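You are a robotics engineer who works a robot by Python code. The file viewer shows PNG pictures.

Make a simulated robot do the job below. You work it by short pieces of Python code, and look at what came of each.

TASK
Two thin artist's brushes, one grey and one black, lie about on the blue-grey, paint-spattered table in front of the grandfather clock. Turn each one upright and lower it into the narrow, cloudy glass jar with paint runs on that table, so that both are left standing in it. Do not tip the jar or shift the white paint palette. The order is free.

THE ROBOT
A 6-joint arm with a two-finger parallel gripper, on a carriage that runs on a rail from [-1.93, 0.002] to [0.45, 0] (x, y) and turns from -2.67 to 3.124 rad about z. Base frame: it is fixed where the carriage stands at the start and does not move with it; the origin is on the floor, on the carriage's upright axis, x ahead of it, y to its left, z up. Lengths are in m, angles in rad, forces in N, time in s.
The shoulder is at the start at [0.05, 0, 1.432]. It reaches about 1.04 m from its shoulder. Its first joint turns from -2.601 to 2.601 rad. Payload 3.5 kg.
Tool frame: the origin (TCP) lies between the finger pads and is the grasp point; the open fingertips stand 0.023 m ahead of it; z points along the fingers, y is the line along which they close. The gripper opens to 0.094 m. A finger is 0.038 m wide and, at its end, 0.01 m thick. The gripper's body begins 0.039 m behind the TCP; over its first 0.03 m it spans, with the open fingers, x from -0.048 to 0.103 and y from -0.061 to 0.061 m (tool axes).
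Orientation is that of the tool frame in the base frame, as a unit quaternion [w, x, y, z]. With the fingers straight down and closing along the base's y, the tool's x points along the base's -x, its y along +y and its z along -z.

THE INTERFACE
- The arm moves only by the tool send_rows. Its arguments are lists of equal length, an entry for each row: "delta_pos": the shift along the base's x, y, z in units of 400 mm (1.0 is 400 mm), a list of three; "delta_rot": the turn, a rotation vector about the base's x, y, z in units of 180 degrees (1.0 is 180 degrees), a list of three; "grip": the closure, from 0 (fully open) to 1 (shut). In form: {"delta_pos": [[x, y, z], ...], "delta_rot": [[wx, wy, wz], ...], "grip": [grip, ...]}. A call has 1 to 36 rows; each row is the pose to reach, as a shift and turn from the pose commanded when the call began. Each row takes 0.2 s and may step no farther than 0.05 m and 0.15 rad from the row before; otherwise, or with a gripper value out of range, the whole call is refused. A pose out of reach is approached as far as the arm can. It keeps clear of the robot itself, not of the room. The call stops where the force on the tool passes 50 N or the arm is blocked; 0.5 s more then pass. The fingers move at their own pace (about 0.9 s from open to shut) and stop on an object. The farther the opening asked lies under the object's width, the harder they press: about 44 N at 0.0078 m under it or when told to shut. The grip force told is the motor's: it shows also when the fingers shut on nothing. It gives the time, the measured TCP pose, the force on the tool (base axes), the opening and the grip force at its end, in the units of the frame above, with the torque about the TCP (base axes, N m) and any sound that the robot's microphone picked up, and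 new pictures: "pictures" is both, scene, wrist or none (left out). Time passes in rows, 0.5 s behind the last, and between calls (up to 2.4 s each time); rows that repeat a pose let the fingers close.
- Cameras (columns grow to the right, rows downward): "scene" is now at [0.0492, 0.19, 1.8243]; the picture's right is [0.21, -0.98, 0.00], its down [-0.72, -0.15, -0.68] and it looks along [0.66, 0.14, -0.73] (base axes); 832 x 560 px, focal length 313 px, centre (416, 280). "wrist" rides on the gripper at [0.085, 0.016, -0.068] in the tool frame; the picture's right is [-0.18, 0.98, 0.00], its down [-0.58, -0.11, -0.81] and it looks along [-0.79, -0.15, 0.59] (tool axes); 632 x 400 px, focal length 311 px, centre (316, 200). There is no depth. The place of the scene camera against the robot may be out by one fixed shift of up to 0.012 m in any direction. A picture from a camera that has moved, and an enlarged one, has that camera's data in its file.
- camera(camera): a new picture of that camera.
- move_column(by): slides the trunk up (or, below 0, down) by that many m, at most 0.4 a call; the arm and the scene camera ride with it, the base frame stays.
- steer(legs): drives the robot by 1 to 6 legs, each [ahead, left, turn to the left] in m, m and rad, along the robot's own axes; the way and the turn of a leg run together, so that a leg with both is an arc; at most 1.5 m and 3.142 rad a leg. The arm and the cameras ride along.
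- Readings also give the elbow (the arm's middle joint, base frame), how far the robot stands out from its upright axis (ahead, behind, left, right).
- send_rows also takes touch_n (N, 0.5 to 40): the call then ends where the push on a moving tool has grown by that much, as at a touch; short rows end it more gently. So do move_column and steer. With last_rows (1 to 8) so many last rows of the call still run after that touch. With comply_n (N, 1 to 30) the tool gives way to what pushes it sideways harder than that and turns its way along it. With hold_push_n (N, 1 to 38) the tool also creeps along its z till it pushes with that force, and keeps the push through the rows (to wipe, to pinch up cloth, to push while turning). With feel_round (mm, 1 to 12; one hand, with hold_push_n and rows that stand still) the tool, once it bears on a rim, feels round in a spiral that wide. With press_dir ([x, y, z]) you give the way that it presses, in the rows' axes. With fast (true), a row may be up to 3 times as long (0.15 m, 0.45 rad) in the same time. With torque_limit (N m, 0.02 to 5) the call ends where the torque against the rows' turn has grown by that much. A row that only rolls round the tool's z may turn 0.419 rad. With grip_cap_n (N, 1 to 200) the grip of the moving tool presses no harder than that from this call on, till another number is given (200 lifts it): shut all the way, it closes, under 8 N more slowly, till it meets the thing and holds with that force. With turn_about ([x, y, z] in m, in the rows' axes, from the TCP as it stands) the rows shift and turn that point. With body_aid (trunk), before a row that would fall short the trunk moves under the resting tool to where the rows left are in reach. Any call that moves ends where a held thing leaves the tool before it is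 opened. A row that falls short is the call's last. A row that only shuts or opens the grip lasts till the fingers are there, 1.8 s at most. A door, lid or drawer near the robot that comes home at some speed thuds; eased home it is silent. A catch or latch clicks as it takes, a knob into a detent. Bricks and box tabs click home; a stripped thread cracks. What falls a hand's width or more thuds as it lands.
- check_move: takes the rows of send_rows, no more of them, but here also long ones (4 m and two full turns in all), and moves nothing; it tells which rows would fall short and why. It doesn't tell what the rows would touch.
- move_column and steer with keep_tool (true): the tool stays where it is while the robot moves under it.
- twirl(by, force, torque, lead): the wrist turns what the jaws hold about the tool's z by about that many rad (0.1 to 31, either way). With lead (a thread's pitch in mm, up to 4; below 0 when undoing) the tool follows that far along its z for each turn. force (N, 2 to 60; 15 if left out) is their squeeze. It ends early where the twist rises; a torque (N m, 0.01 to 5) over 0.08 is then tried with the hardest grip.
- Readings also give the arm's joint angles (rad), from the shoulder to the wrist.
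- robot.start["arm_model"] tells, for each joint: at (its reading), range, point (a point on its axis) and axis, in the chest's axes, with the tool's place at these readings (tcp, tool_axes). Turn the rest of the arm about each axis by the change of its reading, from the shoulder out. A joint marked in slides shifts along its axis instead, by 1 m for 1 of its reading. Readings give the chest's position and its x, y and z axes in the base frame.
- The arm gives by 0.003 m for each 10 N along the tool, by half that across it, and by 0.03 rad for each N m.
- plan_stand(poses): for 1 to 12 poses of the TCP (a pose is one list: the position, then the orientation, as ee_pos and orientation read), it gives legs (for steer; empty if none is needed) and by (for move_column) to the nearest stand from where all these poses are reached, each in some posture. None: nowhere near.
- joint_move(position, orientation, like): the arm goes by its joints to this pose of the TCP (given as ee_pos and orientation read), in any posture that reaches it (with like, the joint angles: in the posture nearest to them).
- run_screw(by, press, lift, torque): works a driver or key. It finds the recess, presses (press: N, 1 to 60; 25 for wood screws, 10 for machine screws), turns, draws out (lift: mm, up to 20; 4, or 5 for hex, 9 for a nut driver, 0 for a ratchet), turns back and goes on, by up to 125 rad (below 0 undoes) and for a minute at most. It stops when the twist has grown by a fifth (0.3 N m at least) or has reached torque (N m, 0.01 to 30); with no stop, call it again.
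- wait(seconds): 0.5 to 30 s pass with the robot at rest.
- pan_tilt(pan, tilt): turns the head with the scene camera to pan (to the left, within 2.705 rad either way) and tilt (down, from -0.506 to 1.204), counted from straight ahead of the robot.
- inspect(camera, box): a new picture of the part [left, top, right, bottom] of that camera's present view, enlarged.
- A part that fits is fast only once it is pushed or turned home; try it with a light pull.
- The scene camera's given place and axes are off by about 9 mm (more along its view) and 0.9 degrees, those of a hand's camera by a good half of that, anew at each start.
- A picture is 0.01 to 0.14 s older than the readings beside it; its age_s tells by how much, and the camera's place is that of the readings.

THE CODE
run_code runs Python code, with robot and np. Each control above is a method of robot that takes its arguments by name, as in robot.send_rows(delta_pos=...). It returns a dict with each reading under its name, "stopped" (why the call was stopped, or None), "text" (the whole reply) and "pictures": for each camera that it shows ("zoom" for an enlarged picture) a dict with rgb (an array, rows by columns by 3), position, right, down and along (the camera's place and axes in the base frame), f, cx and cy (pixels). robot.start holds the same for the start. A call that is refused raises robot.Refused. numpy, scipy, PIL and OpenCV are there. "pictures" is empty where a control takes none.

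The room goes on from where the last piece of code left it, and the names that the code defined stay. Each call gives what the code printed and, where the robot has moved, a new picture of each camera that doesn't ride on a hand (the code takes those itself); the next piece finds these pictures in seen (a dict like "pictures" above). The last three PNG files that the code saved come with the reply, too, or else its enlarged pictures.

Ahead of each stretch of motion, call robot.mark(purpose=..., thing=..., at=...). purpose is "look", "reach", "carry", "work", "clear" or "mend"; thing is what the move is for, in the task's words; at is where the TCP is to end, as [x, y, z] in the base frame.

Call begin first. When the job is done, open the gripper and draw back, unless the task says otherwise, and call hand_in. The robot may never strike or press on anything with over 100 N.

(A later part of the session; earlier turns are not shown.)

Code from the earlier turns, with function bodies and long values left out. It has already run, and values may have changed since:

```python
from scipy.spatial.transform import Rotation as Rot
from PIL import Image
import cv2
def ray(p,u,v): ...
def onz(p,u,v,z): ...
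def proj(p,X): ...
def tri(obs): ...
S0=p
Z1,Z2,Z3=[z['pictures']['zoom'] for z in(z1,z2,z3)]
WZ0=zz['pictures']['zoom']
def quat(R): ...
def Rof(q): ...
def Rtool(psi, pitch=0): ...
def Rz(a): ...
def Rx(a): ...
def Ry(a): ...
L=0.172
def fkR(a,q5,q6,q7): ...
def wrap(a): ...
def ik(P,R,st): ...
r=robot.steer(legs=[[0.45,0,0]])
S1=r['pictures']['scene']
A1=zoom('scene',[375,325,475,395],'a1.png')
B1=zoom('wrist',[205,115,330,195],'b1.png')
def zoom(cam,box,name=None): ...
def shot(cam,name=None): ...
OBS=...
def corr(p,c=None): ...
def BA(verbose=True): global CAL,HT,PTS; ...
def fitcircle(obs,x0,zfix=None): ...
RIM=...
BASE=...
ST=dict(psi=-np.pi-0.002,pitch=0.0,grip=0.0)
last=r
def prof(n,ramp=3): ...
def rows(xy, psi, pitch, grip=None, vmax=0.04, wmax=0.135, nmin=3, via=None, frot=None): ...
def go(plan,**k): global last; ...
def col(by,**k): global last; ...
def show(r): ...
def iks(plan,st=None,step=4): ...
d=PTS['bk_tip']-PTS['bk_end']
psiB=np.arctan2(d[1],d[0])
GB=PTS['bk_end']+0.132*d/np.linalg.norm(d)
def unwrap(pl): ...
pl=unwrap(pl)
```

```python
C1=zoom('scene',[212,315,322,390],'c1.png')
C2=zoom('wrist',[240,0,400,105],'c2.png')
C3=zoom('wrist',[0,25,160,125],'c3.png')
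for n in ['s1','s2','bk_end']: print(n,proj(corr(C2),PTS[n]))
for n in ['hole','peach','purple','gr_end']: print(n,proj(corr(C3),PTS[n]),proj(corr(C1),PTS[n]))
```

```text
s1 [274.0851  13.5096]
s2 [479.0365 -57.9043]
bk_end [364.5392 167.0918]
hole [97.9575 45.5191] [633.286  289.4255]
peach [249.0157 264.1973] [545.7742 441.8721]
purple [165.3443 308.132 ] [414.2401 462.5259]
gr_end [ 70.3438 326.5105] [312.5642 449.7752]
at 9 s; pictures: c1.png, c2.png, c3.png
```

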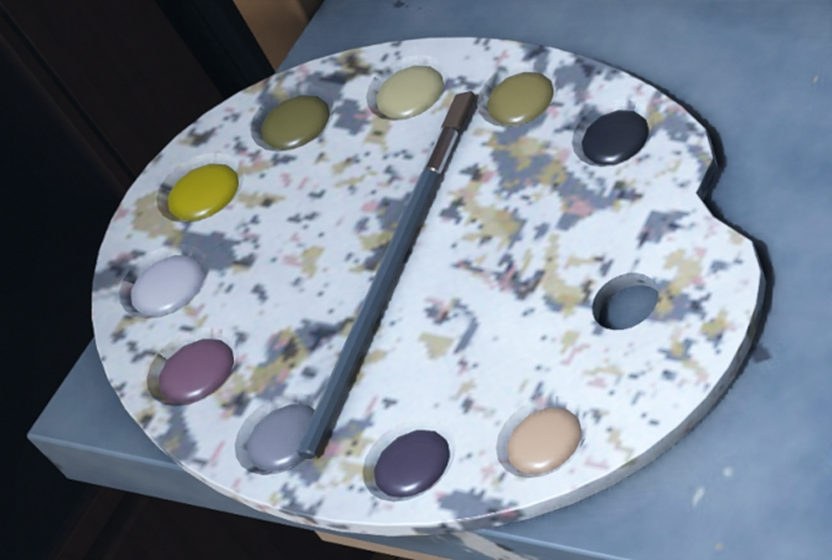

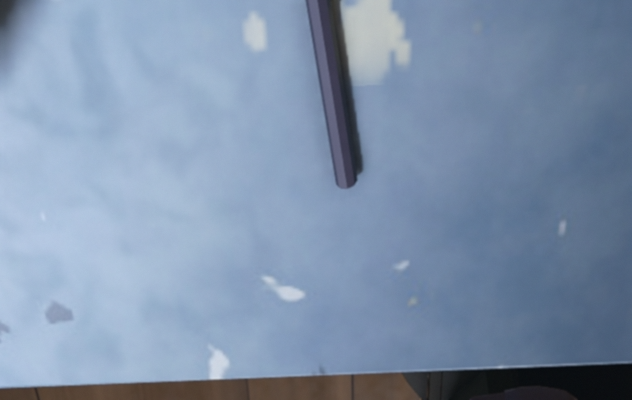

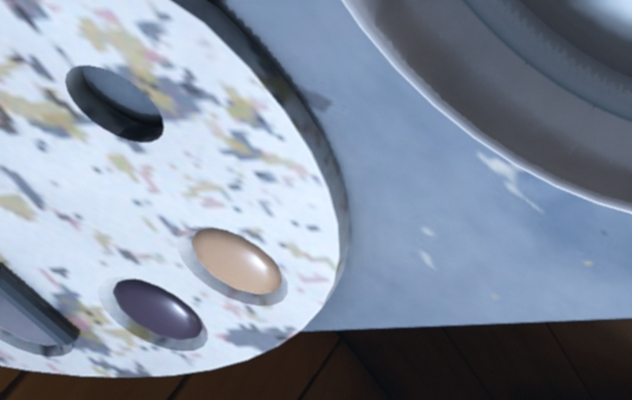

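```python
OBS['s1'].append((C2,255,32)); OBS['bk_end'].append((C2,346,181))
OBS['s7']=[(Z3,135,496),(WZ0,441,188),(C2,59,313)]
OBS['s8']=[(A1,73,460),(C2,43,216)]
OBS['hole']+= [(C1,626,302),(C3,114,103)]
OBS['peach']+= [(C1,545,440),(C3,236,261)]
OBS['purple']+= [(C1,412,462),(C3,157,309)]
OBS['gr_end']+= [(C1,309,452),(C3,72,337)]
OBS['gr_fer']+= [(C1,433,171)]
OBS['gr_tip']+= [(C1,467,94)]
OBS['scorner']+= [(C1,28,435)]
BA()
print(fitcircle(RIM,[1.11,0.18,1.04,0.04]));print(fitcircle(BASE,[1.11,0.18,0.915,0.04],HT))
d=PTS['bk_tip']-PTS['bk_end']; psiB=np.arctan2(d[1],d[0]); GB=PTS['bk_end']+0.132*d/np.linalg.norm(d);print(psiB,GB)
```

```text
rms 0.31011757631825393 max 1.2057359130454905 cal [ 0.0026 -0.0008  0.0074  0.0024  0.0095  0.0012  0.0042 -0.0021 -0.0046
 -0.0032  0.0031 -0.0035] table 0.8988947909692855 0.0041821796868430905
bk_end [0.907  0.253  0.9024] [0.0007 0.0006 0.0042]
bk_fer [1.0416 0.2718 0.9043] [0.0028 0.0011 0.0051]
bk_tip [1.0826 0.2767 0.9037] [0.0029 0.001  0.005 ]
s1 [0.9575 0.2824 0.899 ] [0.0007 0.0006 0.0042]
s2 [0.9752 0.216  0.8989] [0.0011 0.0008 0.0042]
s3 [0.9965 0.2355 0.8989] [0.0012 0.0009 0.0042]
s4 [1.018  0.2968 0.8989] [0.0012 0.0009 0.0042]
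s5 [1.1139 0.2641 0.8989] [0.0012 0.0009 0.0042]
s6 [1.2505 0.2408 0.8989] [0.0018 0.0012 0.0042]
d_olive [1.1015 0.1667 0.9821] [0.0025 0.0012 0.0046]
d_or [1.106  0.1882 0.9963] [0.0027 0.0013 0.0047]
d_bk [1.1148 0.199  1.0027] [0.0028 0.0013 0.0047]
gr_end [0.834  0.7602 0.9121] [0.0008 0.0014 0.0042]
gr_fer [0.965  0.7752 0.9175] [0.0036 0.0032 0.0058]
gr_tip [1.0061 0.7808 0.9174] [0.0038 0.0032 0.0057]
scorner [0.822  0.888  0.8988] [0.0014 0.0017 0.0042]
scornerR [ 0.8212 -0.15    0.8989] [0.0018 0.0021 0.0042]
hole [0.9267 0.6668 0.9087] [0.0008 0.0012 0.0042]
peach [0.8614 0.6724 0.9051] [0.0008 0.0012 0.0042]
purple [0.8413 0.7211 0.9054] [0.0008 0.0013 0.0042]
s7 [0.8565 0.3707 0.8989] [0.001  0.0008 0.0042]
s8 [0.8974 0.3678 0.8989] [0.0008 0.0008 0.0042]
(array([1.1406, 0.169 , 1.0188, 0.041 ]), np.float64(0.0014505181285541721))
(array([1.1417, 0.1683, 0.915 , 0.0366]), np.float64(0.0010242324159456806))
0.1340689731623643 [1.0379 0.2707 0.9034]
at 9 s; pictures: none, as the robot has not moved
```

```python
col(-0.29)
W3=shot('wrist','w3.png')
D1=zoom('wrist',[170,0,470,190],'d1.png')
S3=shot('scene')
u,v=proj(corr(S3),GB)
D2=zoom('scene',[u-75,v-60,u+105,v+60],'d2.png')
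for n in ['s1','s2','s3','s4','bk_end','bk_fer']: print(n,proj(corr(D1),PTS[n]),proj(corr(D2),PTS[n]))
```

```text
t: 12.2 | ee_pos: [1.0383, 0.2672, 0.969] | orientation: [0.0, 0.998, 0.065, 0.001] | ft_force: [0.7, -0.2, 0.2] | ft_torque: [0.0, 0.02, -0.02] | opening: 0.0439 | grip_force: 0.1 | joint angles: [-0.459, 0.0, 0.103, 0.103, 0.0, -1.567, -2.817] | trunk travel left (down, up): [-0.667, 0.303] | robot x, y, heading: [0.444, -0.0025, -0.005] | chest position: [0.4445, -0.0001, 1.1421] | STOPPED None
s1 [258.8036 392.3044] [301.7237 395.5518]
s2 [462.784  350.7744] [428.7306 389.65  ]
s3 [405.4181 303.2974] [399.2962 353.5731]
s4 [180.6271 252.0683] [298.504  307.1125]
bk_end [345.8488 476.2832] [338.1381 479.1483]
bk_fer [263.9046 181.9818] [349.5462 276.9506]
at 12 s; pictures: scene, w3.png, d1.png, d2.png
```

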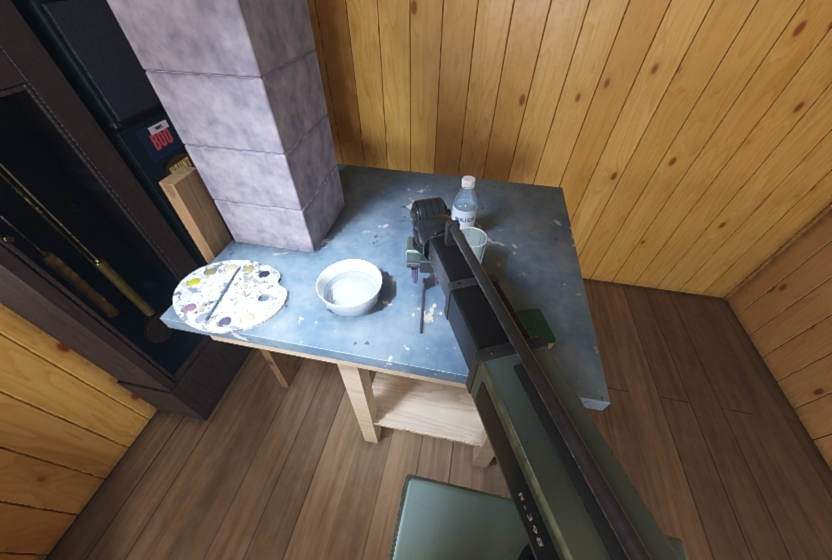

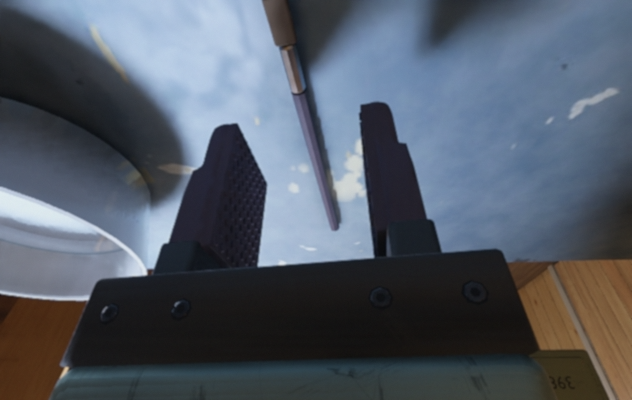

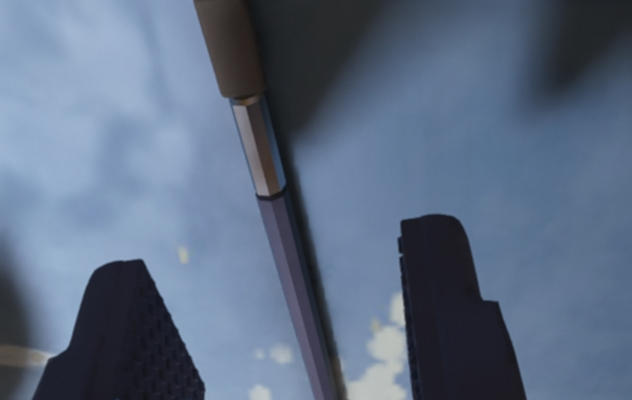

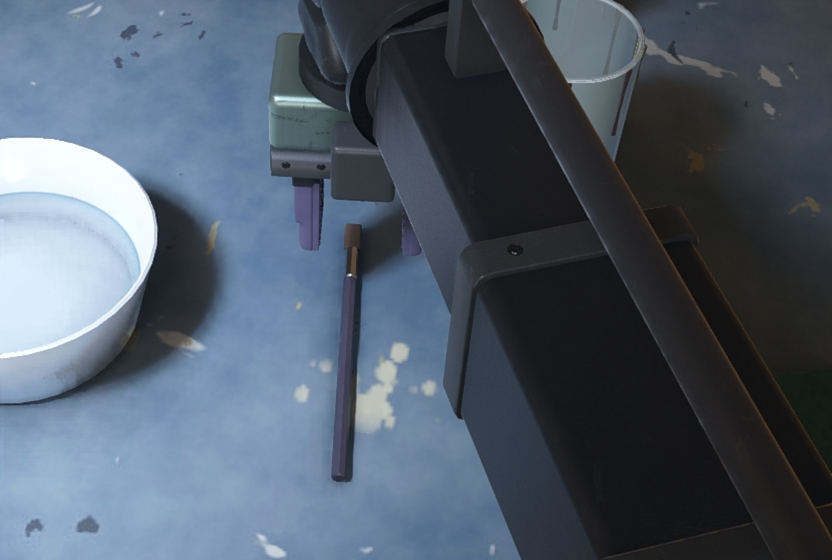

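```python
OBS['s1']+=[(W3,293.5,188),(D2,302,394)]
OBS['s2']+=[(D2,429,388)]
OBS['s3']+=[(D2,399,352)]
OBS['s4']+=[(D1,183,255),(D2,299,305)]
OBS['s7']+=[(D2,88,524)]
OBS['s9']=[(A1,355,315),(B1,316,189),(D1,282,354),(D2,325,366)]
OBS['bk_end']+=[(D2,338,479),(W3,335.5,228)]
OBS['bk_fer']+=[(D1,271,198),(D2,350,275)]
BA(False)
for n in ['bk_end','bk_fer','bk_tip','s1','s4']: print(n,PTS[n])
def toolpt(x,r=None):
    r=r or last
    return np.array(r['ee_pos'])+Rof(r['orientation'])@np.array(x)
o=last['opening']/2
for x in([.019,-o,.023],[.019,o,.023],[-.019,-o,.023],[-.019,o,.023]):
    print(x,proj(D1,toolpt(x)),proj(corr(D1),toolpt(x)),proj(corr(D2),toolpt(x)))
# brush edges
for a,b in[((256,197),(287,192)),((315,399),(340,399))]:
    A_=onz(corr(D1),*a,HT+0.004);B_=onz(corr(D1),*b,HT+0.004)
    print((A_+B_)/2,np.linalg.norm(A_-B_),Rof(last['orientation']).T@((A_+B_)/2-last['ee_pos']))
print(Rof(last['orientation']).T@(PTS['bk_end']-last['ee_pos']))
```

```text
rms 0.3237935108102933 max 1.197952604341095 cal [ 0.0023  0.0006  0.0074  0.0042  0.0098  0.0015  0.0033 -0.0021 -0.0048
 -0.0051  0.0038 -0.0027] table 0.9008276990317294 0.003748430229449725
bk_end [0.9067 0.2531 0.9042]
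bk_fer [1.0396 0.2713 0.908 ]
bk_tip [1.0821 0.2766 0.9057]
s1 [0.9573 0.2825 0.9009]
s4 [1.018  0.2967 0.9008]
[0.019, -0.02195, 0.023] [157.7744 245.1774] [142.8882 259.7799] [320.9985 205.9212]
[0.019, 0.02195, 0.023] [413.3987 205.5777] [387.3495 223.7667] [399.4034 210.0655]
[-0.019, -0.02195, 0.023] [220.905 383.177] [206.4355 390.0063] [316.4857 256.2132]
[-0.019, 0.02195, 0.023] [423.2704 358.8078] [401.5371 367.4942] [397.4645 260.6114]
[1.0382 0.2711 0.9048] 0.007488611757734839 [ 0.0003 -0.0039  0.0642]
[0.9595 0.2598 0.9048] 0.008299216420313778 [-0.0792 -0.0029  0.064 ]
[-0.1324 -0.0031  0.0645]
at 12 s; pictures: none, as the robot has not moved
```

```python
go(rows([1.038,0.2712],psiB,0,grip=0.68,nmin=2))
col(-0.045,touch_n=3)
W4=shot('wrist','w4.png')
S4=shot('scene')
u,v=proj(corr(S4),GB)
E2=zoom('scene',[u-45,v-35,u+45,v+25],'e2.png')
```

```text
t: 13.0 | ee_pos: [1.0396, 0.2722, 0.9707] | orientation: [0.0, 0.998, 0.065, 0.001] | ft_force: [0.0, 0.0, 0.0] | ft_torque: [0.0, -0.02, 0.0] | opening: 0.03 | grip_force: 0.1 | joint angles: [-0.466, 0.0, 0.105, 0.105, 0.0, -1.567, -2.81] | joints allow a turn about the tool's z of: [5.76, -0.175] | trunk travel left (down, up): [-0.667, 0.303] | robot x, y, heading: [0.444, -0.0025, -0.005] | chest position: [0.4445, -0.0001, 1.1425] | STOPPED None
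t: 16.3 | ee_pos: [1.0401, 0.2714, 0.9257] | orientation: [0.0, 0.998, 0.065, 0.001] | ft_force: [0.5, 0.4, -0.1] | ft_torque: [-0.01, -0.01, -0.03] | opening: 0.03 | grip_force: 0.2 | joint angles: [-0.466, 0.0, 0.105, 0.105, 0.0, -1.567, -2.81] | trunk travel left (down, up): [-0.622, 0.348] | robot x, y, heading: [0.444, -0.0025, -0.005] | chest position: [0.4443, -0.0002, 1.0963] | STOPPED None
at 16 s; pictures: scene, w4.png, e2.png
```

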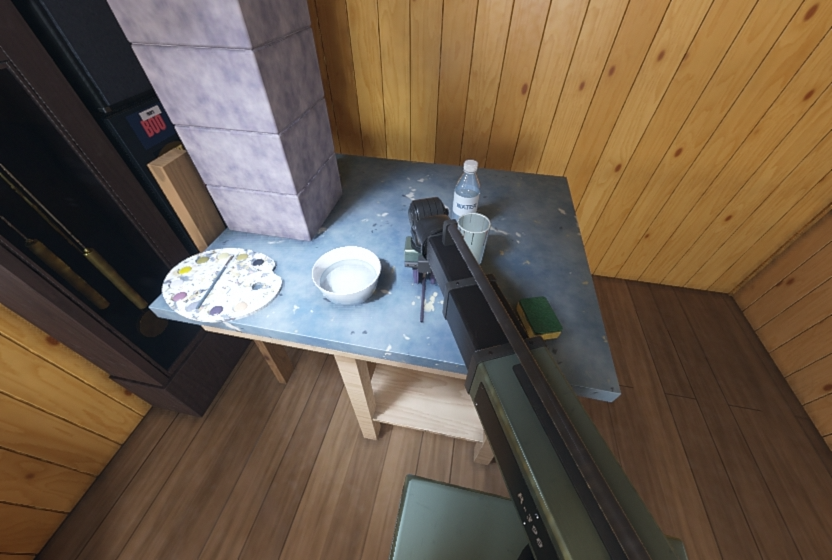

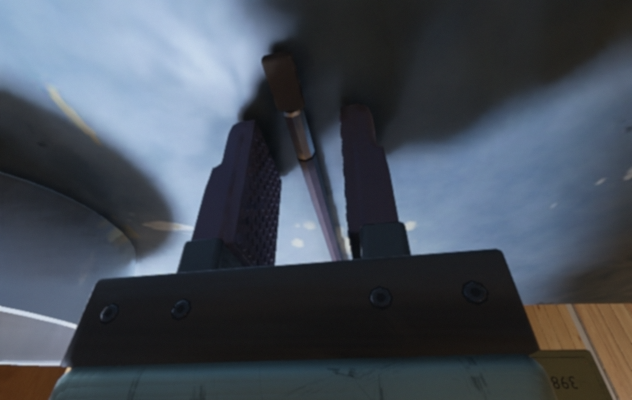

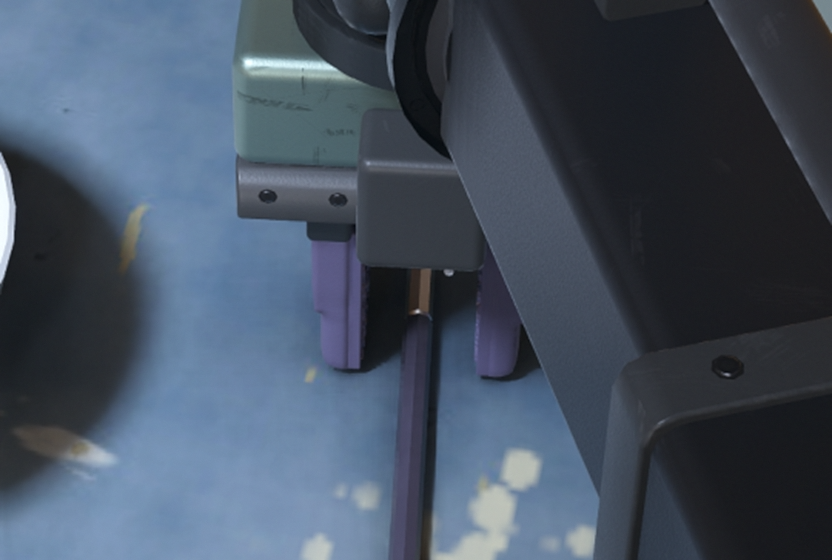

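```python
E1=zoom('wrist',[220,90,410,210])
Image.fromarray((255*(E1['rgb']/255.)**0.55).astype(np.uint8)).save('e1.png')
o=last['opening']/2
for x in([.019,-o,.023],[.019,o,.023],[-.019,-o,.023],[-.019,o,.023]):
    print(x,proj(corr(E1),toolpt(x)),proj(corr(E2),toolpt(x)))
for n in ['s4','s9','s3','bk_fer']: print(n,proj(corr(E1),PTS[n]),proj(corr(E2),PTS[n]))
```

```text
[0.019, -0.015, 0.023] [124.9928  95.4466] [366.7988 271.3264]
[0.019, 0.015, 0.023] [392.2691  55.7495] [473.8269 276.9592]
[-0.019, -0.015, 0.023] [213.4678 307.7472] [358.1542 371.5623]
[-0.019, 0.015, 0.023] [426.2584 283.0685] [468.692  377.5399]
s4 [126.3706 306.3918] [310.7476 372.7333]
s9 [304.4635 448.3086] [366.5013 495.8266]
s3 [537.074  382.8555] [520.3428 467.3473]
bk_fer [290.9278 232.86  ] [417.2481 311.7491]
at 16 s; pictures: e1.png
```

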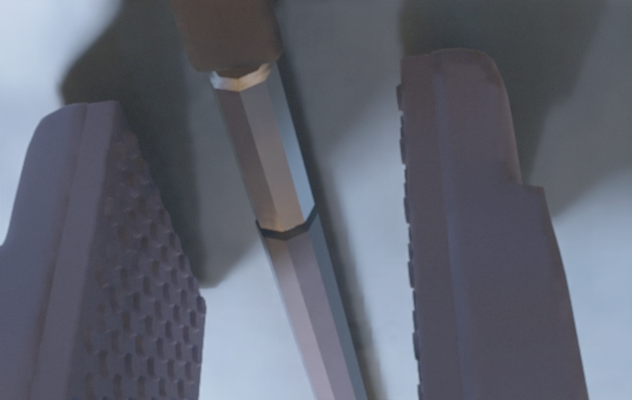

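```python
OBS['s4']+=[(E2,310,375)];OBS['s9']+=[(E2,366,496)];OBS['s3']+=[(E2,521,468)]
OBS['s1']+=[(W4,297.5,242.5)]
OBS['bk_fer']+=[(E1,288,234),(E2,419,314)]
OBS['ftip']=[(E1,205,301),(E2,360,370)]
BA(False)
for n in ['ftip','bk_fer','bk_end']: print(n,PTS[n])
```

```text
rms 0.33144695818399883 max 1.227011217758272 cal [ 0.002   0.0002  0.0072  0.0039  0.0101  0.0011  0.0036 -0.0022 -0.0048
 -0.0052  0.0035 -0.003 ] table 0.9007941801439949 0.003719500531616266
ftip [1.0207 0.2844 0.9024]
bk_fer [1.0396 0.2713 0.9079]
bk_end [0.9068 0.253  0.9042]
at 16 s; pictures: none, as the robot has not moved
```

```python
def grip(g,n=1,**k):
    global last
    last=robot.send_rows(delta_pos=[[0,0,0]]*n,delta_rot=[[0,0,0]]*n,grip=[g]*n,**k);ST['grip']=g;show(last)
grip(1.0,grip_cap_n=22)
W5=shot('wrist'); Image.fromarray((255*(W5['rgb']/255.)**0.65).astype(np.uint8)).save('w5.png')
F1=zoom('scene',[150,235,295,330],'f1.png')
F2=zoom('scene',[425,205,520,270],'f2.png')
```

```text
t: 18.0 | ee_pos: [1.0401, 0.2713, 0.9258] | orientation: [0.0, 0.998, 0.065, 0.001] | ft_force: [0.0, 0.0, 0.3] | mean force: [-0.08, 0.04, -0.23] | ft_torque: [0.01, 0.01, -0.01] | opening: 0.0065 | grip_force: 37.5 | joint angles: [-0.466, 0.0, 0.105, 0.105, 0.0, -1.567, -2.81] | joints allow a turn about the tool's z of: [5.76, -0.175] | trunk travel left (down, up): [-0.622, 0.348] | robot x, y, heading: [0.444, -0.0025, -0.005] | chest position: [0.4443, -0.0002, 1.0964] | STOPPED None
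at 18 s; pictures: scene, w5.png, f1.png, f2.png
```

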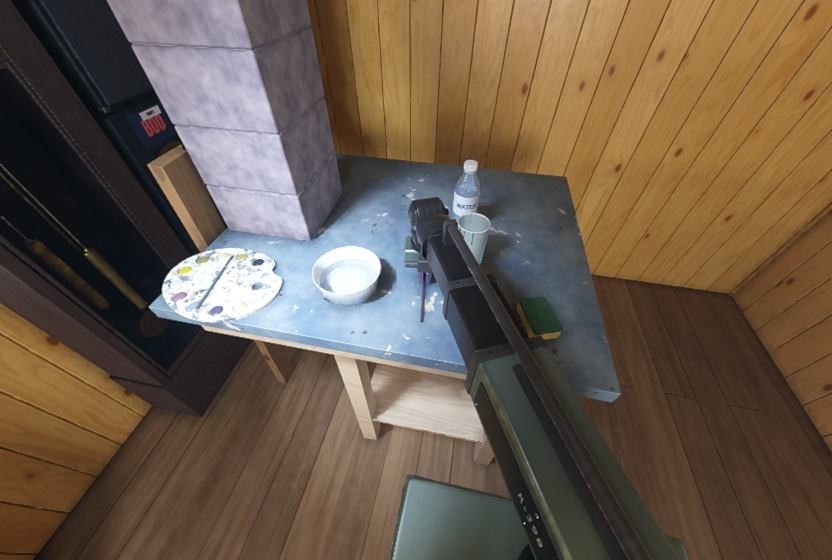

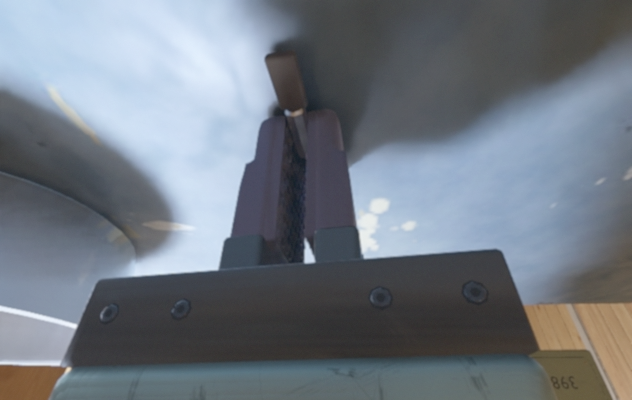

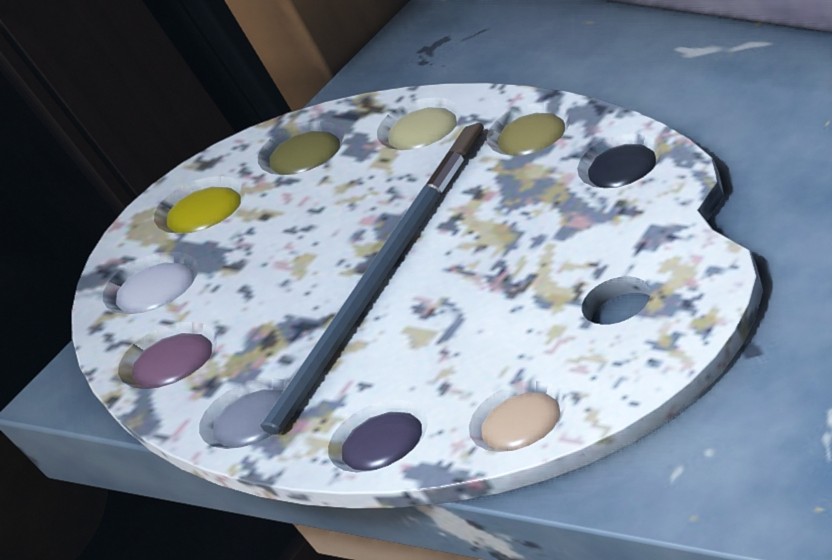

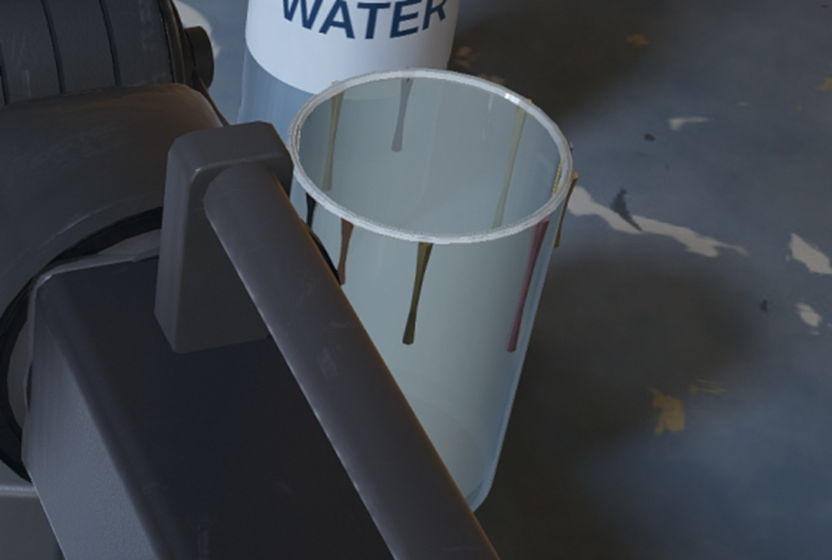

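```python
OBS['d_olive']+=[(F2,408,343)]
OBS['gr_end']+=[(F1,273,428)];OBS['gr_fer']+=[(F1,435,187)];OBS['gr_tip']+=[(F1,475,123)]
OBS['hole']+=[(F1,616,301)];OBS['peach']+=[(F1,521,420)];OBS['purple']+=[(F1,382,440)]
BA(False)
RIM+=[(F2,*a) for a in[(289,140),(410,69),(573,165),(440,243),(330,86),(520,95),(540,220)]]
J,e=fitcircle(RIM,[1.11,0.18,1.04,0.04]);print(J,e)
print({n:PTS[n] for n in['gr_end','gr_fer','gr_tip','hole']})
Rn=Rtool(ST['psi'],0)
footT=Rn.T@(PTS['bk_end']-last['ee_pos']);tipT=Rn.T@(PTS['bk_tip']-last['ee_pos']);print(footT,tipT)
footT[1]=0
psiJ=-0.7;pitJ=np.radians(85);hd=np.array([np.cos(psiJ),np.sin(psiJ)])
TJ=J[:2]+hd*(0.006-0.021)
sm=lambda s:s
pl=rows(TJ,psiJ,pitJ,via=[0.99,0.30])
lift=0.115
for P,R in zip(pl[2],pl[3]):
    P=P+[0,0,lift];f=P+R@footT;t=P+R@tipT
    print(P,'foot',f,'r',round(np.linalg.norm(f[:2]-J[:2]),3),'tip',t)
iks(pl,step=3)
print(robot.check_move(**pl[0])['text'])
```

```text
rms 0.32912847641344306 max 1.2375327263281697 cal [ 0.002   0.0003  0.0073  0.004   0.0101  0.0011  0.0036 -0.0021 -0.0048
 -0.0052  0.0035 -0.003 ] table 0.9008432008981722 0.0037160580436833243
[1.1402 0.1689 1.0205 0.0408] 0.0016758785171222396
{'gr_end': array([0.8341, 0.7594, 0.9137]), 'gr_fer': array([0.9662, 0.7752, 0.9177]), 'gr_tip': array([1.0057, 0.7796, 0.9197]), 'hole': array([0.9266, 0.6661, 0.9102])}
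[-0.1345  0.0003  0.0216] [0.0425 0.0004 0.0202]
[1.0401 0.2713 1.0408] foot [0.9068 0.2533 1.0192] r 0.248 tip [1.0823 0.2766 1.0206]
[1.0431 0.273  1.0409] foot [0.9101 0.2572 1.0155] r 0.246 tip [1.0859 0.2776 1.0219]
[1.0492 0.2757 1.0414] foot [0.9174 0.2644 1.0084] r 0.242 tip [1.0931 0.2791 1.0249]
[1.0586 0.2785 1.0433] foot [0.9298 0.2736 0.9992] r 0.235 tip [1.1039 0.2798 1.0306]
[1.0714 0.2796 1.0478] foot [0.9484 0.2828 0.9892] r 0.223 tip [1.1178 0.278  1.0403]
[1.0839 0.2778 1.0543] foot [0.9688 0.2883 0.9822] r 0.209 tip [1.1307 0.2732 1.0523]
[1.0958 0.2734 1.063 ] foot [0.9905 0.2898 0.9781] r 0.192 tip [1.1422 0.2657 1.0663]
[1.1066 0.2665 1.0736] foot [1.0127 0.2874 0.9771] r 0.174 tip [1.1517 0.2561 1.0822]
[1.116  0.2576 1.086 ] foot [1.0348 0.2812 0.9792] r 0.154 tip [1.1591 0.2446 1.0998]
[1.1237 0.247  1.1   ] foot [1.056  0.2714 0.9843] r 0.133 tip [1.1641 0.2319 1.1189]
[1.1293 0.2351 1.1156] foot [1.0759 0.2584 0.9924] r 0.11 tip [1.1665 0.2184 1.1392]
[1.1329 0.2224 1.1324] foot [1.0939 0.2425 1.0033] r 0.087 tip [1.1663 0.2048 1.1605]
[1.1343 0.2094 1.1502] foot [1.1095 0.2242 1.017 ] r 0.063 tip [1.1635 0.1914 1.1824]
[1.1336 0.1965 1.1688] foot [1.1224 0.2042 1.0333] r 0.04 tip [1.1584 0.1789 1.2048]
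[1.1317 0.1873 1.1832] foot [1.1302 0.1884 1.047 ] r 0.022 tip [1.1531 0.1704 1.2216]
[1.1298 0.1814 1.1929] foot [1.1344 0.1777 1.0568] r 0.011 tip [1.1489 0.1653 1.2328]
[1.1287 0.1785 1.1978] foot [1.1362 0.1722 1.0619] r 0.005 tip [1.1467 0.1628 1.2384]
0 [1.0401 0.2713 0.9258] {'q1': -0.47, 'r': 0.611, 'zw': 1.0978, 'q5': 0.0, 'q6': -1.571, 'q7': -2.811}
3 [1.0586 0.2785 0.9283] {'q1': -0.487, 'r': 0.6042, 'zw': 1.0978, 'q5': -0.074, 'q6': -1.416, 'q7': -2.692}
6 [1.0958 0.2734 0.948 ] {'q1': -0.514, 'r': 0.5935, 'zw': 1.0978, 'q5': -0.334, 'q6': -1.173, 'q7': -2.41}
9 [1.1237 0.247  0.985 ] {'q1': -0.53, 'r': 0.5865, 'zw': 1.0978, 'q5': -0.723, 'q6': -1.064, 'q7': -2.074}
12 [1.1343 0.2094 1.0352] {'q1': -0.535, 'r': 0.5827, 'zw': 1.0978, 'q5': -1.152, 'q6': -1.107, 'q7': -1.768}
15 [1.1298 0.1814 1.0779] {'q1': -0.531, 'r': 0.582, 'zw': 1.0978, 'q5': -1.447, 'q6': -1.212, 'q7': -1.614}
16 [1.1287 0.1785 1.0828] {'q1': -0.53, 'r': 0.582, 'zw': 1.0978, 'q5': -1.478, 'q6': -1.226, 'q7': -1.602}
every row is in reach
at 18 s; pictures: scene
```

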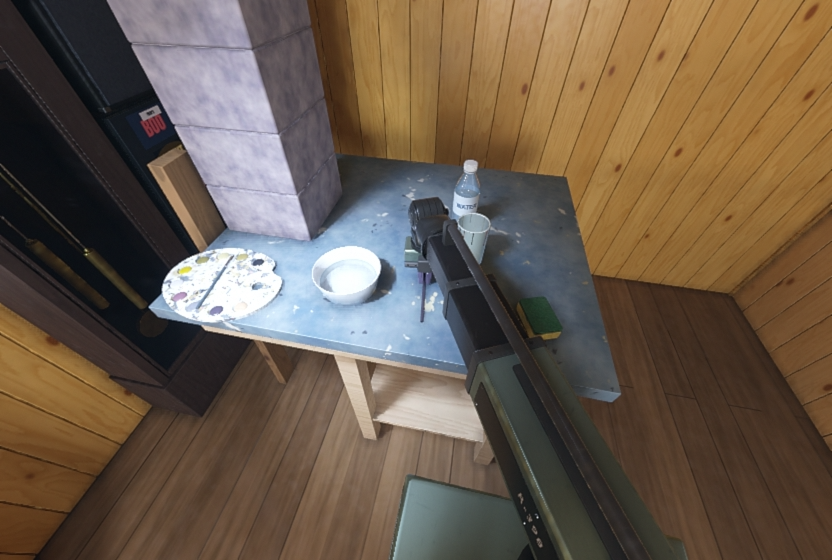

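```python
robot.mark(purpose='carry',thing='black brush',at=[float(TJ[0]),float(TJ[1]),1.046])
col(0.135)
if 0.004<last['opening']<0.01 and not last['stopped']:
    go(rows(TJ,psiJ,pitJ,via=[1.0,0.295]))
W6=shot('wrist','w6.png')
S6=shot('scene')
u,v=proj(corr(S6),[J[0],J[1],1.09])
G2=zoom('scene',[u-90,v-70,u+90,v+60],'g2.png')
print(proj(corr(G2),toolpt(footT)),proj(corr(G2),toolpt(tipT)),proj(corr(G2),J[:3]))
```

```text
t: 20.0 | ee_pos: [1.0388, 0.272, 1.0601] | orientation: [0.0, 0.998, 0.065, 0.001] | ft_force: [-0.3, 0.6, -0.3] | ft_torque: [0.01, -0.01, 0.01] | opening: 0.0065 | grip_force: 37.2 | joint angles: [-0.466, 0.0, 0.105, 0.105, 0.0, -1.567, -2.81] | trunk travel left (down, up): [-0.757, 0.213] | robot x, y, heading: [0.444, -0.0025, -0.005] | chest position: [0.4456, -0.0002, 1.231] | STOPPED None
t: 23.7 | ee_pos: [1.13, 0.1777, 1.217] | orientation: [0.229, 0.694, -0.253, 0.634] | ft_force: [-1.5, 0.3, -0.4] | ft_torque: [0.0, -0.02, 0.02] | opening: 0.0065 | grip_force: 37.6 | joint angles: [-0.524, 0.0, 0.091, 0.091, -1.473, -1.22, -1.602] | joints allow a turn about the tool's z of: [4.538, -1.396] | trunk travel left (down, up): [-0.757, 0.213] | robot x, y, heading: [0.444, -0.0025, -0.005] | chest position: [0.4444, -0.0002, 1.2339] | STOPPED None
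[410.0324 317.7552] [475.9423  47.0202] [403.2764 387.2802]
at 24 s; pictures: scene, w6.png, g2.png
```

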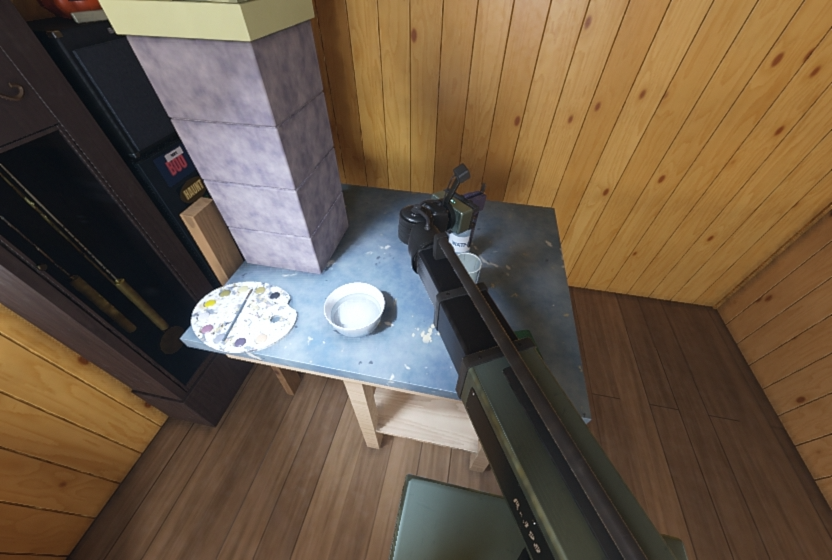

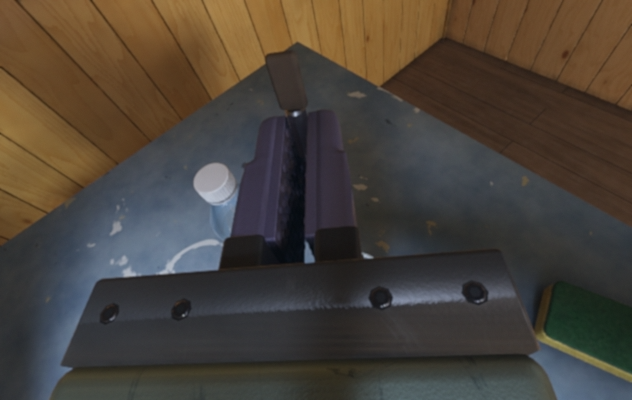

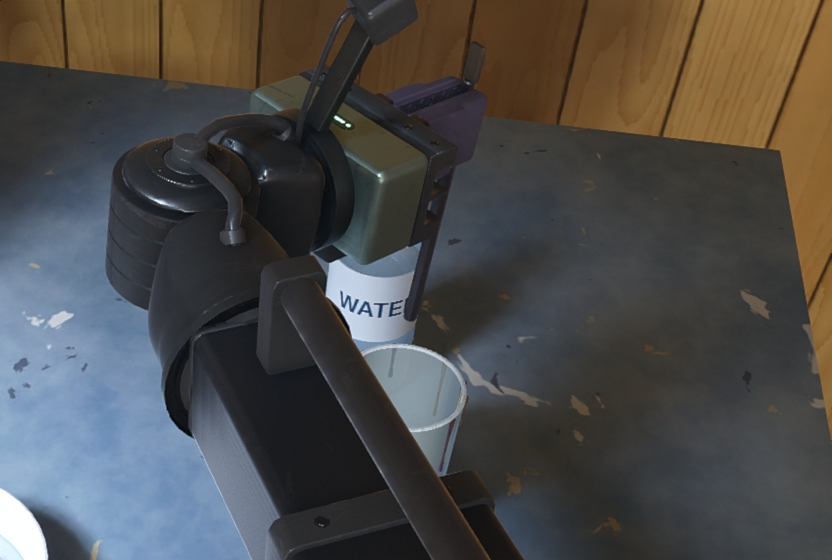

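```python
col(-0.14)
W7=shot('wrist','w7.png')
S7=shot('scene')
u,v=proj(corr(S7),[J[0],J[1],1.05])
H2=zoom('scene',[u-70,v-50,u+70,v+45],'h2.png')
def overlay(p,name,gam=0.8):
    im=np.ascontiguousarray((255*(p['rgb']/255.)**gam).astype(np.uint8))
    for a in np.linspace(0,2*np.pi,36,endpoint=False):
        q=proj(corr(p),[J[0]+J[3]*np.cos(a),J[1]+J[3]*np.sin(a),J[2]]);cv2.circle(im,(int(round(q[0])),int(round(q[1]))),1,(255,0,0),-1)
    Image.fromarray(im).save(name)
overlay(W7,'w7.png');overlay(H2,'h2.png')
```

```text
t: 25.8 | ee_pos: [1.1303, 0.1773, 1.0791] | orientation: [0.229, 0.694, -0.253, 0.633] | ft_force: [0.1, 0.6, 0.4] | ft_torque: [0.0, 0.0, 0.07] | opening: 0.0065 | grip_force: 36.9 | joint angles: [-0.524, 0.0, 0.091, 0.091, -1.475, -1.22, -1.602] | trunk travel left (down, up): [-0.617, 0.353] | robot x, y, heading: [0.444, -0.0025, -0.005] | chest position: [0.4445, -0.0016, 1.0939] | STOPPED None
at 26 s; pictures: scene, w7.png, h2.png
```

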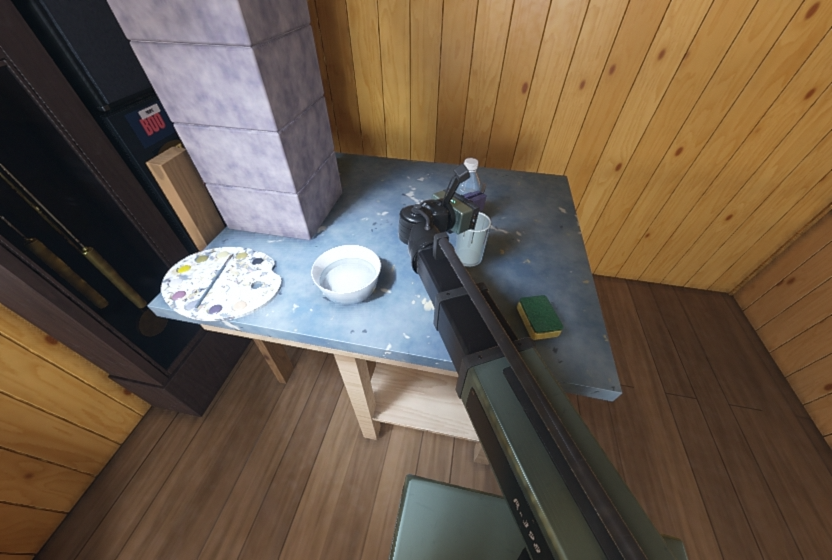

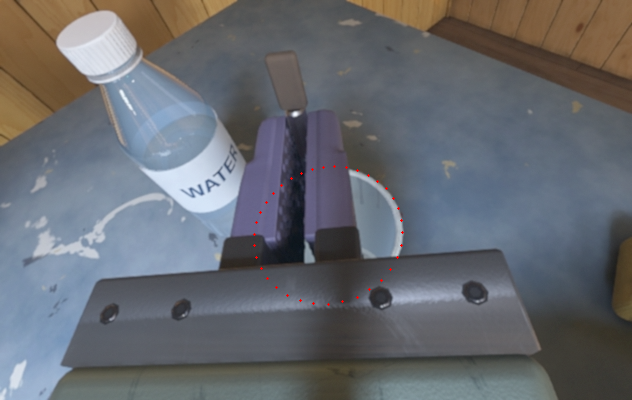

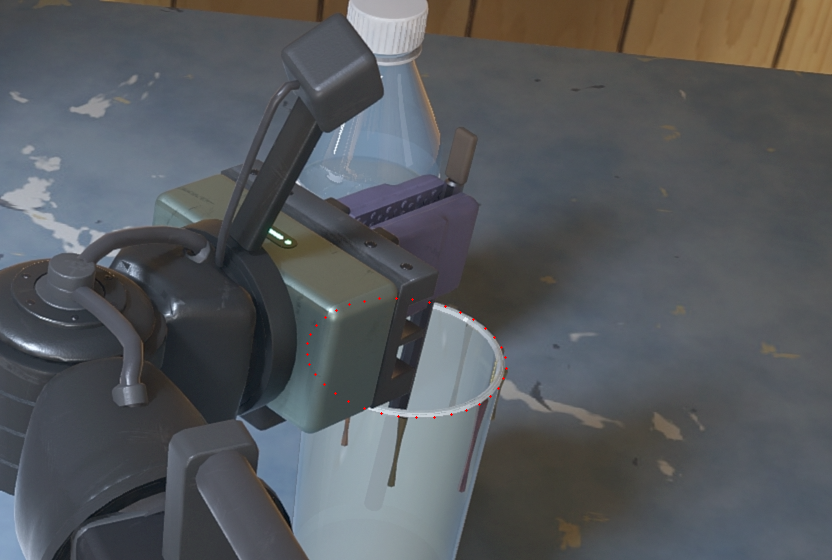

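```python
col(-0.032,touch_n=2.5)
W8=shot('wrist')
S8=shot('scene')
u,v=proj(corr(S8),[J[0],J[1],1.0])
I2=zoom('scene',[u-70,v-50,u+70,v+45])
overlay(W8,'w8.png');overlay(I2,'i2.png')
```

```text
t: 28.6 | ee_pos: [1.1297, 0.1773, 1.0477] | orientation: [0.23, 0.692, -0.254, 0.635] | ft_force: [-0.2, 0.3, 4.7] | ft_torque: [0.02, 0.01, 0.0] | opening: 0.0065 | grip_force: 37.3 | joint angles: [-0.524, 0.0, 0.091, 0.091, -1.478, -1.22, -1.599] | trunk travel left (down, up): [-0.587, 0.383] | robot x, y, heading: [0.444, -0.0025, -0.005] | chest position: [0.4442, -0.0011, 1.062] | stopped: the force on the tool changed by as much as was asked; the commanded pose is now the measured one | STOPPED the force on the tool changed by as much as was asked; the commanded pose is now the measured one
at 29 s; pictures: scene, w8.png, i2.png
```

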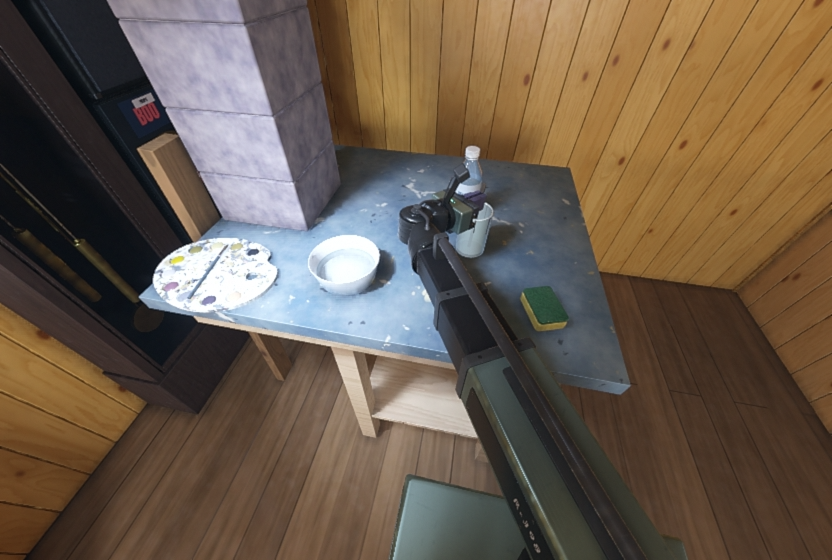

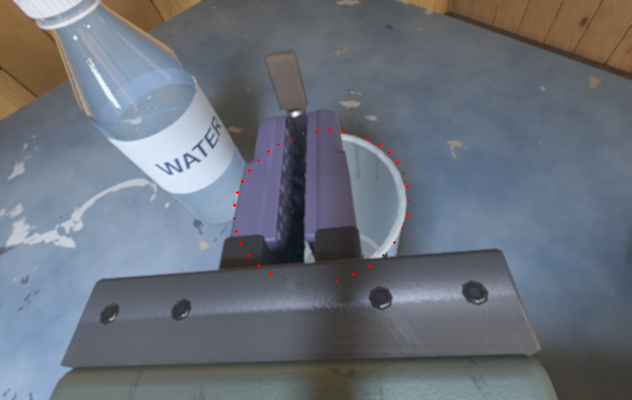

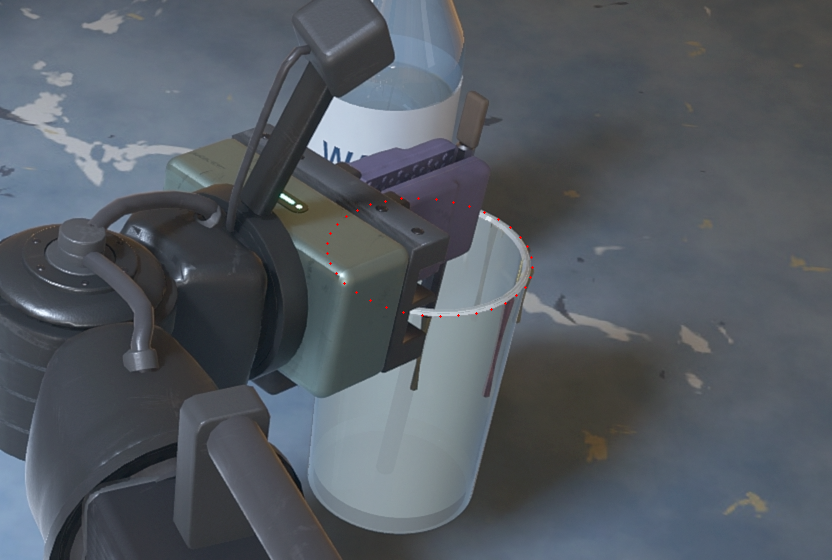

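```python
robot.mark(purpose='clear',thing='black brush',at=last['ee_pos'])
grip(0.62)
W9=shot('wrist')
I3=zoom('scene',[u-70,v-50,u+70,v+45])
overlay(W9,'w9.png');overlay(I3,'i3.png')
```

```text
t: 29.8 | ee_pos: [1.1296, 0.1773, 1.0477] | orientation: [0.229, 0.692, -0.253, 0.637] | ft_force: [-0.4, 0.4, 0.1] | mean force: [0.17, -0.01, 0.35] | ft_torque: [0.02, -0.04, -0.02] | opening: 0.0356 | grip_force: 0.0 | joint angles: [-0.525, 0.0, 0.089, 0.089, -1.48, -1.22, -1.597] | joints allow a turn about the tool's z of: [4.538, -1.396] | trunk travel left (down, up): [-0.586, 0.384] | robot x, y, heading: [0.444, -0.0025, -0.005] | chest position: [0.4445, -0.0011, 1.0619] | STOPPED None
at 30 s; pictures: scene, w9.png, i3.png
```

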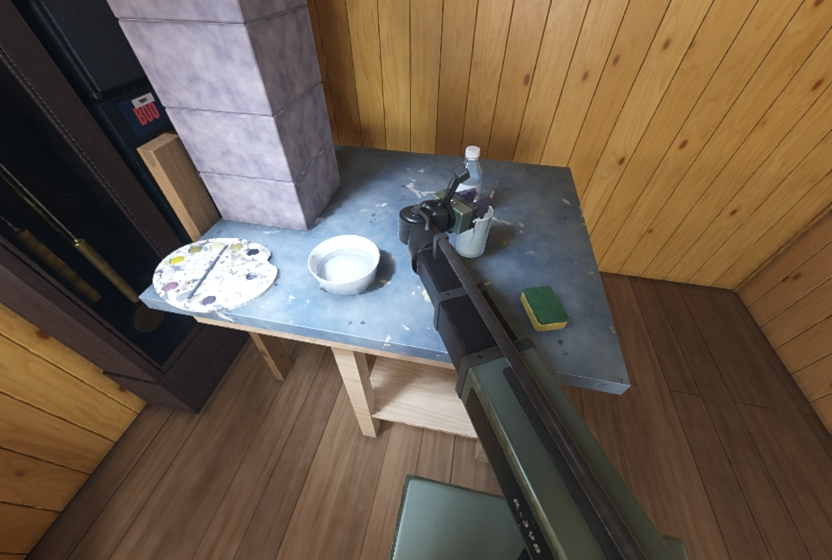

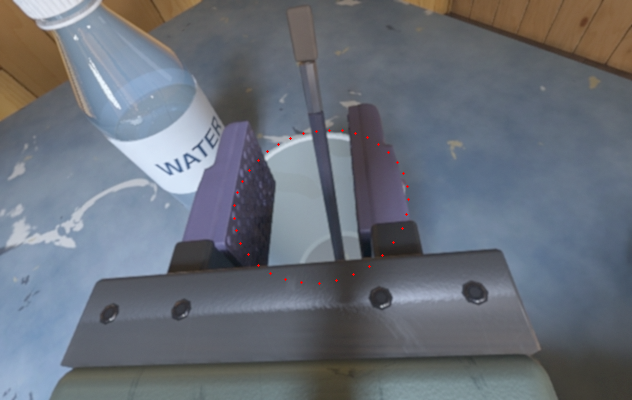

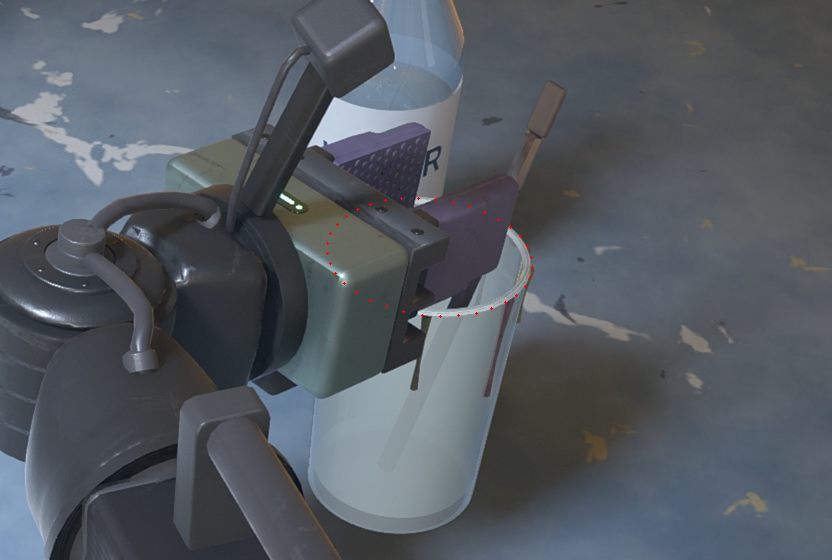

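```python
robot.mark(purpose='clear',thing='black brush',at=[last['ee_pos'][0],last['ee_pos'][1],last['ee_pos'][2]+0.13])
col(0.13)
d=PTS['gr_tip']-PTS['gr_end']; psiG=np.arctan2(d[1],d[0]); GG=PTS['gr_end']+0.133*d/np.linalg.norm(d);print(psiG,GG,np.linalg.norm(d))
sh=np.array([0.4944,-0.001]);e=(GG[:2]-sh)/np.linalg.norm(GG[:2]-sh)
for rr in(0.87,0.88,0.885,0.89,0.90,0.92,0.95):
    print(rr,robot.check_move(**rows(sh+e*rr,psiG,0)[0])['text'])
for hdg in(0,.4,.5,.6,.7,.8,1.0):
    print(hdg,[float(ik(GG-0.021*Rtool(psiG,np.radians(t))[:,2],Rtool(psiG,np.radians(t)),[0.4444,-0.001,hdg])['r']) for t in(0,2,3,5)])
```

```text
t: 31.9 | ee_pos: [1.1284, 0.1777, 1.1773] | orientation: [0.229, 0.693, -0.253, 0.635] | ft_force: [-0.3, -1.5, 0.0] | ft_torque: [0.0, 0.03, 0.01] | opening: 0.0356 | grip_force: 0.1 | joint angles: [-0.525, 0.0, 0.089, 0.089, -1.478, -1.22, -1.599] | trunk travel left (down, up): [-0.716, 0.254] | robot x, y, heading: [0.444, -0.0025, -0.005] | chest position: [0.4457, -0.0006, 1.1913] | STOPPED None
0.11750335247538878 [0.9661 0.775  0.9183] 0.17288889943726693
0.87 every row is in reach
0.88 would fall short: row 19, 20 (row 19: joint 2, 3 at its end (1 is at the shoulder); short by 0.004 m and 0.017 rad; no clear posture reaches the last pose from here; with body_aid the robot looks for a place from which the rows are in reach)
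0.885 would fall short: row 19, 20 (row 19: joint 2, 3 at its end (1 is at the shoulder); short by 0.016 m and 0.052 rad; no clear posture reaches the last pose from here; with body_aid the robot looks for a place from which the rows are in reach)
0.89 would fall short: row 20, 21 (row 20: joint 2, 3 at its end (1 is at the shoulder); short by 0.015 m and 0.052 rad; no clear posture reaches the last pose from here; with body_aid the robot looks for a place from which the rows are in reach)
0.9 would fall short: row 19, 20, 21 (row 19: joint 2, 3 at its end (1 is at the shoulder); short by 0.024 m and 0.07 rad; no clear posture reaches the last pose from here; with body_aid the robot looks for a place from which the rows are in reach)
0.92 would fall short: row 18, 19, 20, 21 (row 18: joint 2, 3 at its end (1 is at the shoulder); short by 0.022 m and 0.07 rad; no clear posture reaches the last pose from here; with body_aid the robot looks for a place from which the rows are in reach)
0.95 would fall short: row 18, 19, 20, 21, 22 (row 18: joint 2, 3 at its end (1 is at the shoulder); short by 0.033 m and 0.087 rad; no clear posture reaches the last pose from here; with body_aid the robot looks for a place from which the rows are in reach)
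0 [0.9081, 0.904, 0.9019, 0.8978]
0.4 [0.8936, 0.8894, 0.8873, 0.8831]
0.5 [0.891, 0.8867, 0.8846, 0.8804]
0.6 [0.8888, 0.8845, 0.8824, 0.8782]
0.7 [0.8871, 0.8828, 0.8807, 0.8764]
0.8 [0.8859, 0.8816, 0.8794, 0.8751]
1.0 [0.8851, 0.8807, 0.8785, 0.8742]
at 32 s; pictures: scene
```

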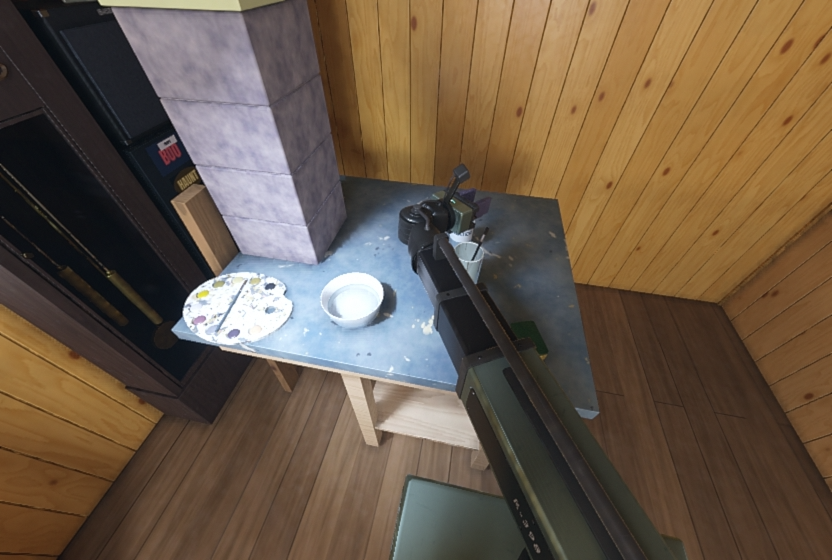

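```python
for rr in(0.871,0.873,0.875,0.877,0.879,0.882):
    print(rr,len(rows(sh+e*rr,psiG,0)[0]['grip']),robot.check_move(**rows(sh+e*rr,psiG,0)[0])['text'][:130])
K1=zoom('scene',[175,262,305,352],'k1.png')
K2=zoom('scene',[430,215,530,290],'k2.png')
print('pillar',onz(corr(Z1),132,220,HT),onz(corr(Z1),277,240,HT))
print('lantern',tri([(corr(S0),353,89),(corr(S1),285,152)]))
```

```text
0.871 20 every row is in reach
0.873 20 every row is in reach
0.875 20 would fall short: row 20 (row 20: joint 2, 3 at its end (1 is at the shoulder); short by 0.003 m and 0.017 rad; no clear posture r
0.877 20 would fall short: row 20 (row 20: joint 2, 3 at its end (1 is at the shoulder); short by 0.006 m and 0.017 rad; no clear posture r
0.879 20 would fall short: row 20 (row 20: joint 2, 3 at its end (1 is at the shoulder); short by 0.008 m and 0.035 rad; no clear posture r
0.882 20 would fall short: row 19, 20 (row 19: joint 2, 3 at its end (1 is at the shoulder); short by 0.008 m and 0.017 rad; no clear postu
pillar [1.1252 0.8748 0.9008] [1.1249 0.6179 0.9008]
lantern (array([1.1089, 0.6042, 1.5042]), [np.float64(0.001143871828976976), np.float64(0.0011438718289768586)])
at 32 s; pictures: scene, k1.png, k2.png
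```

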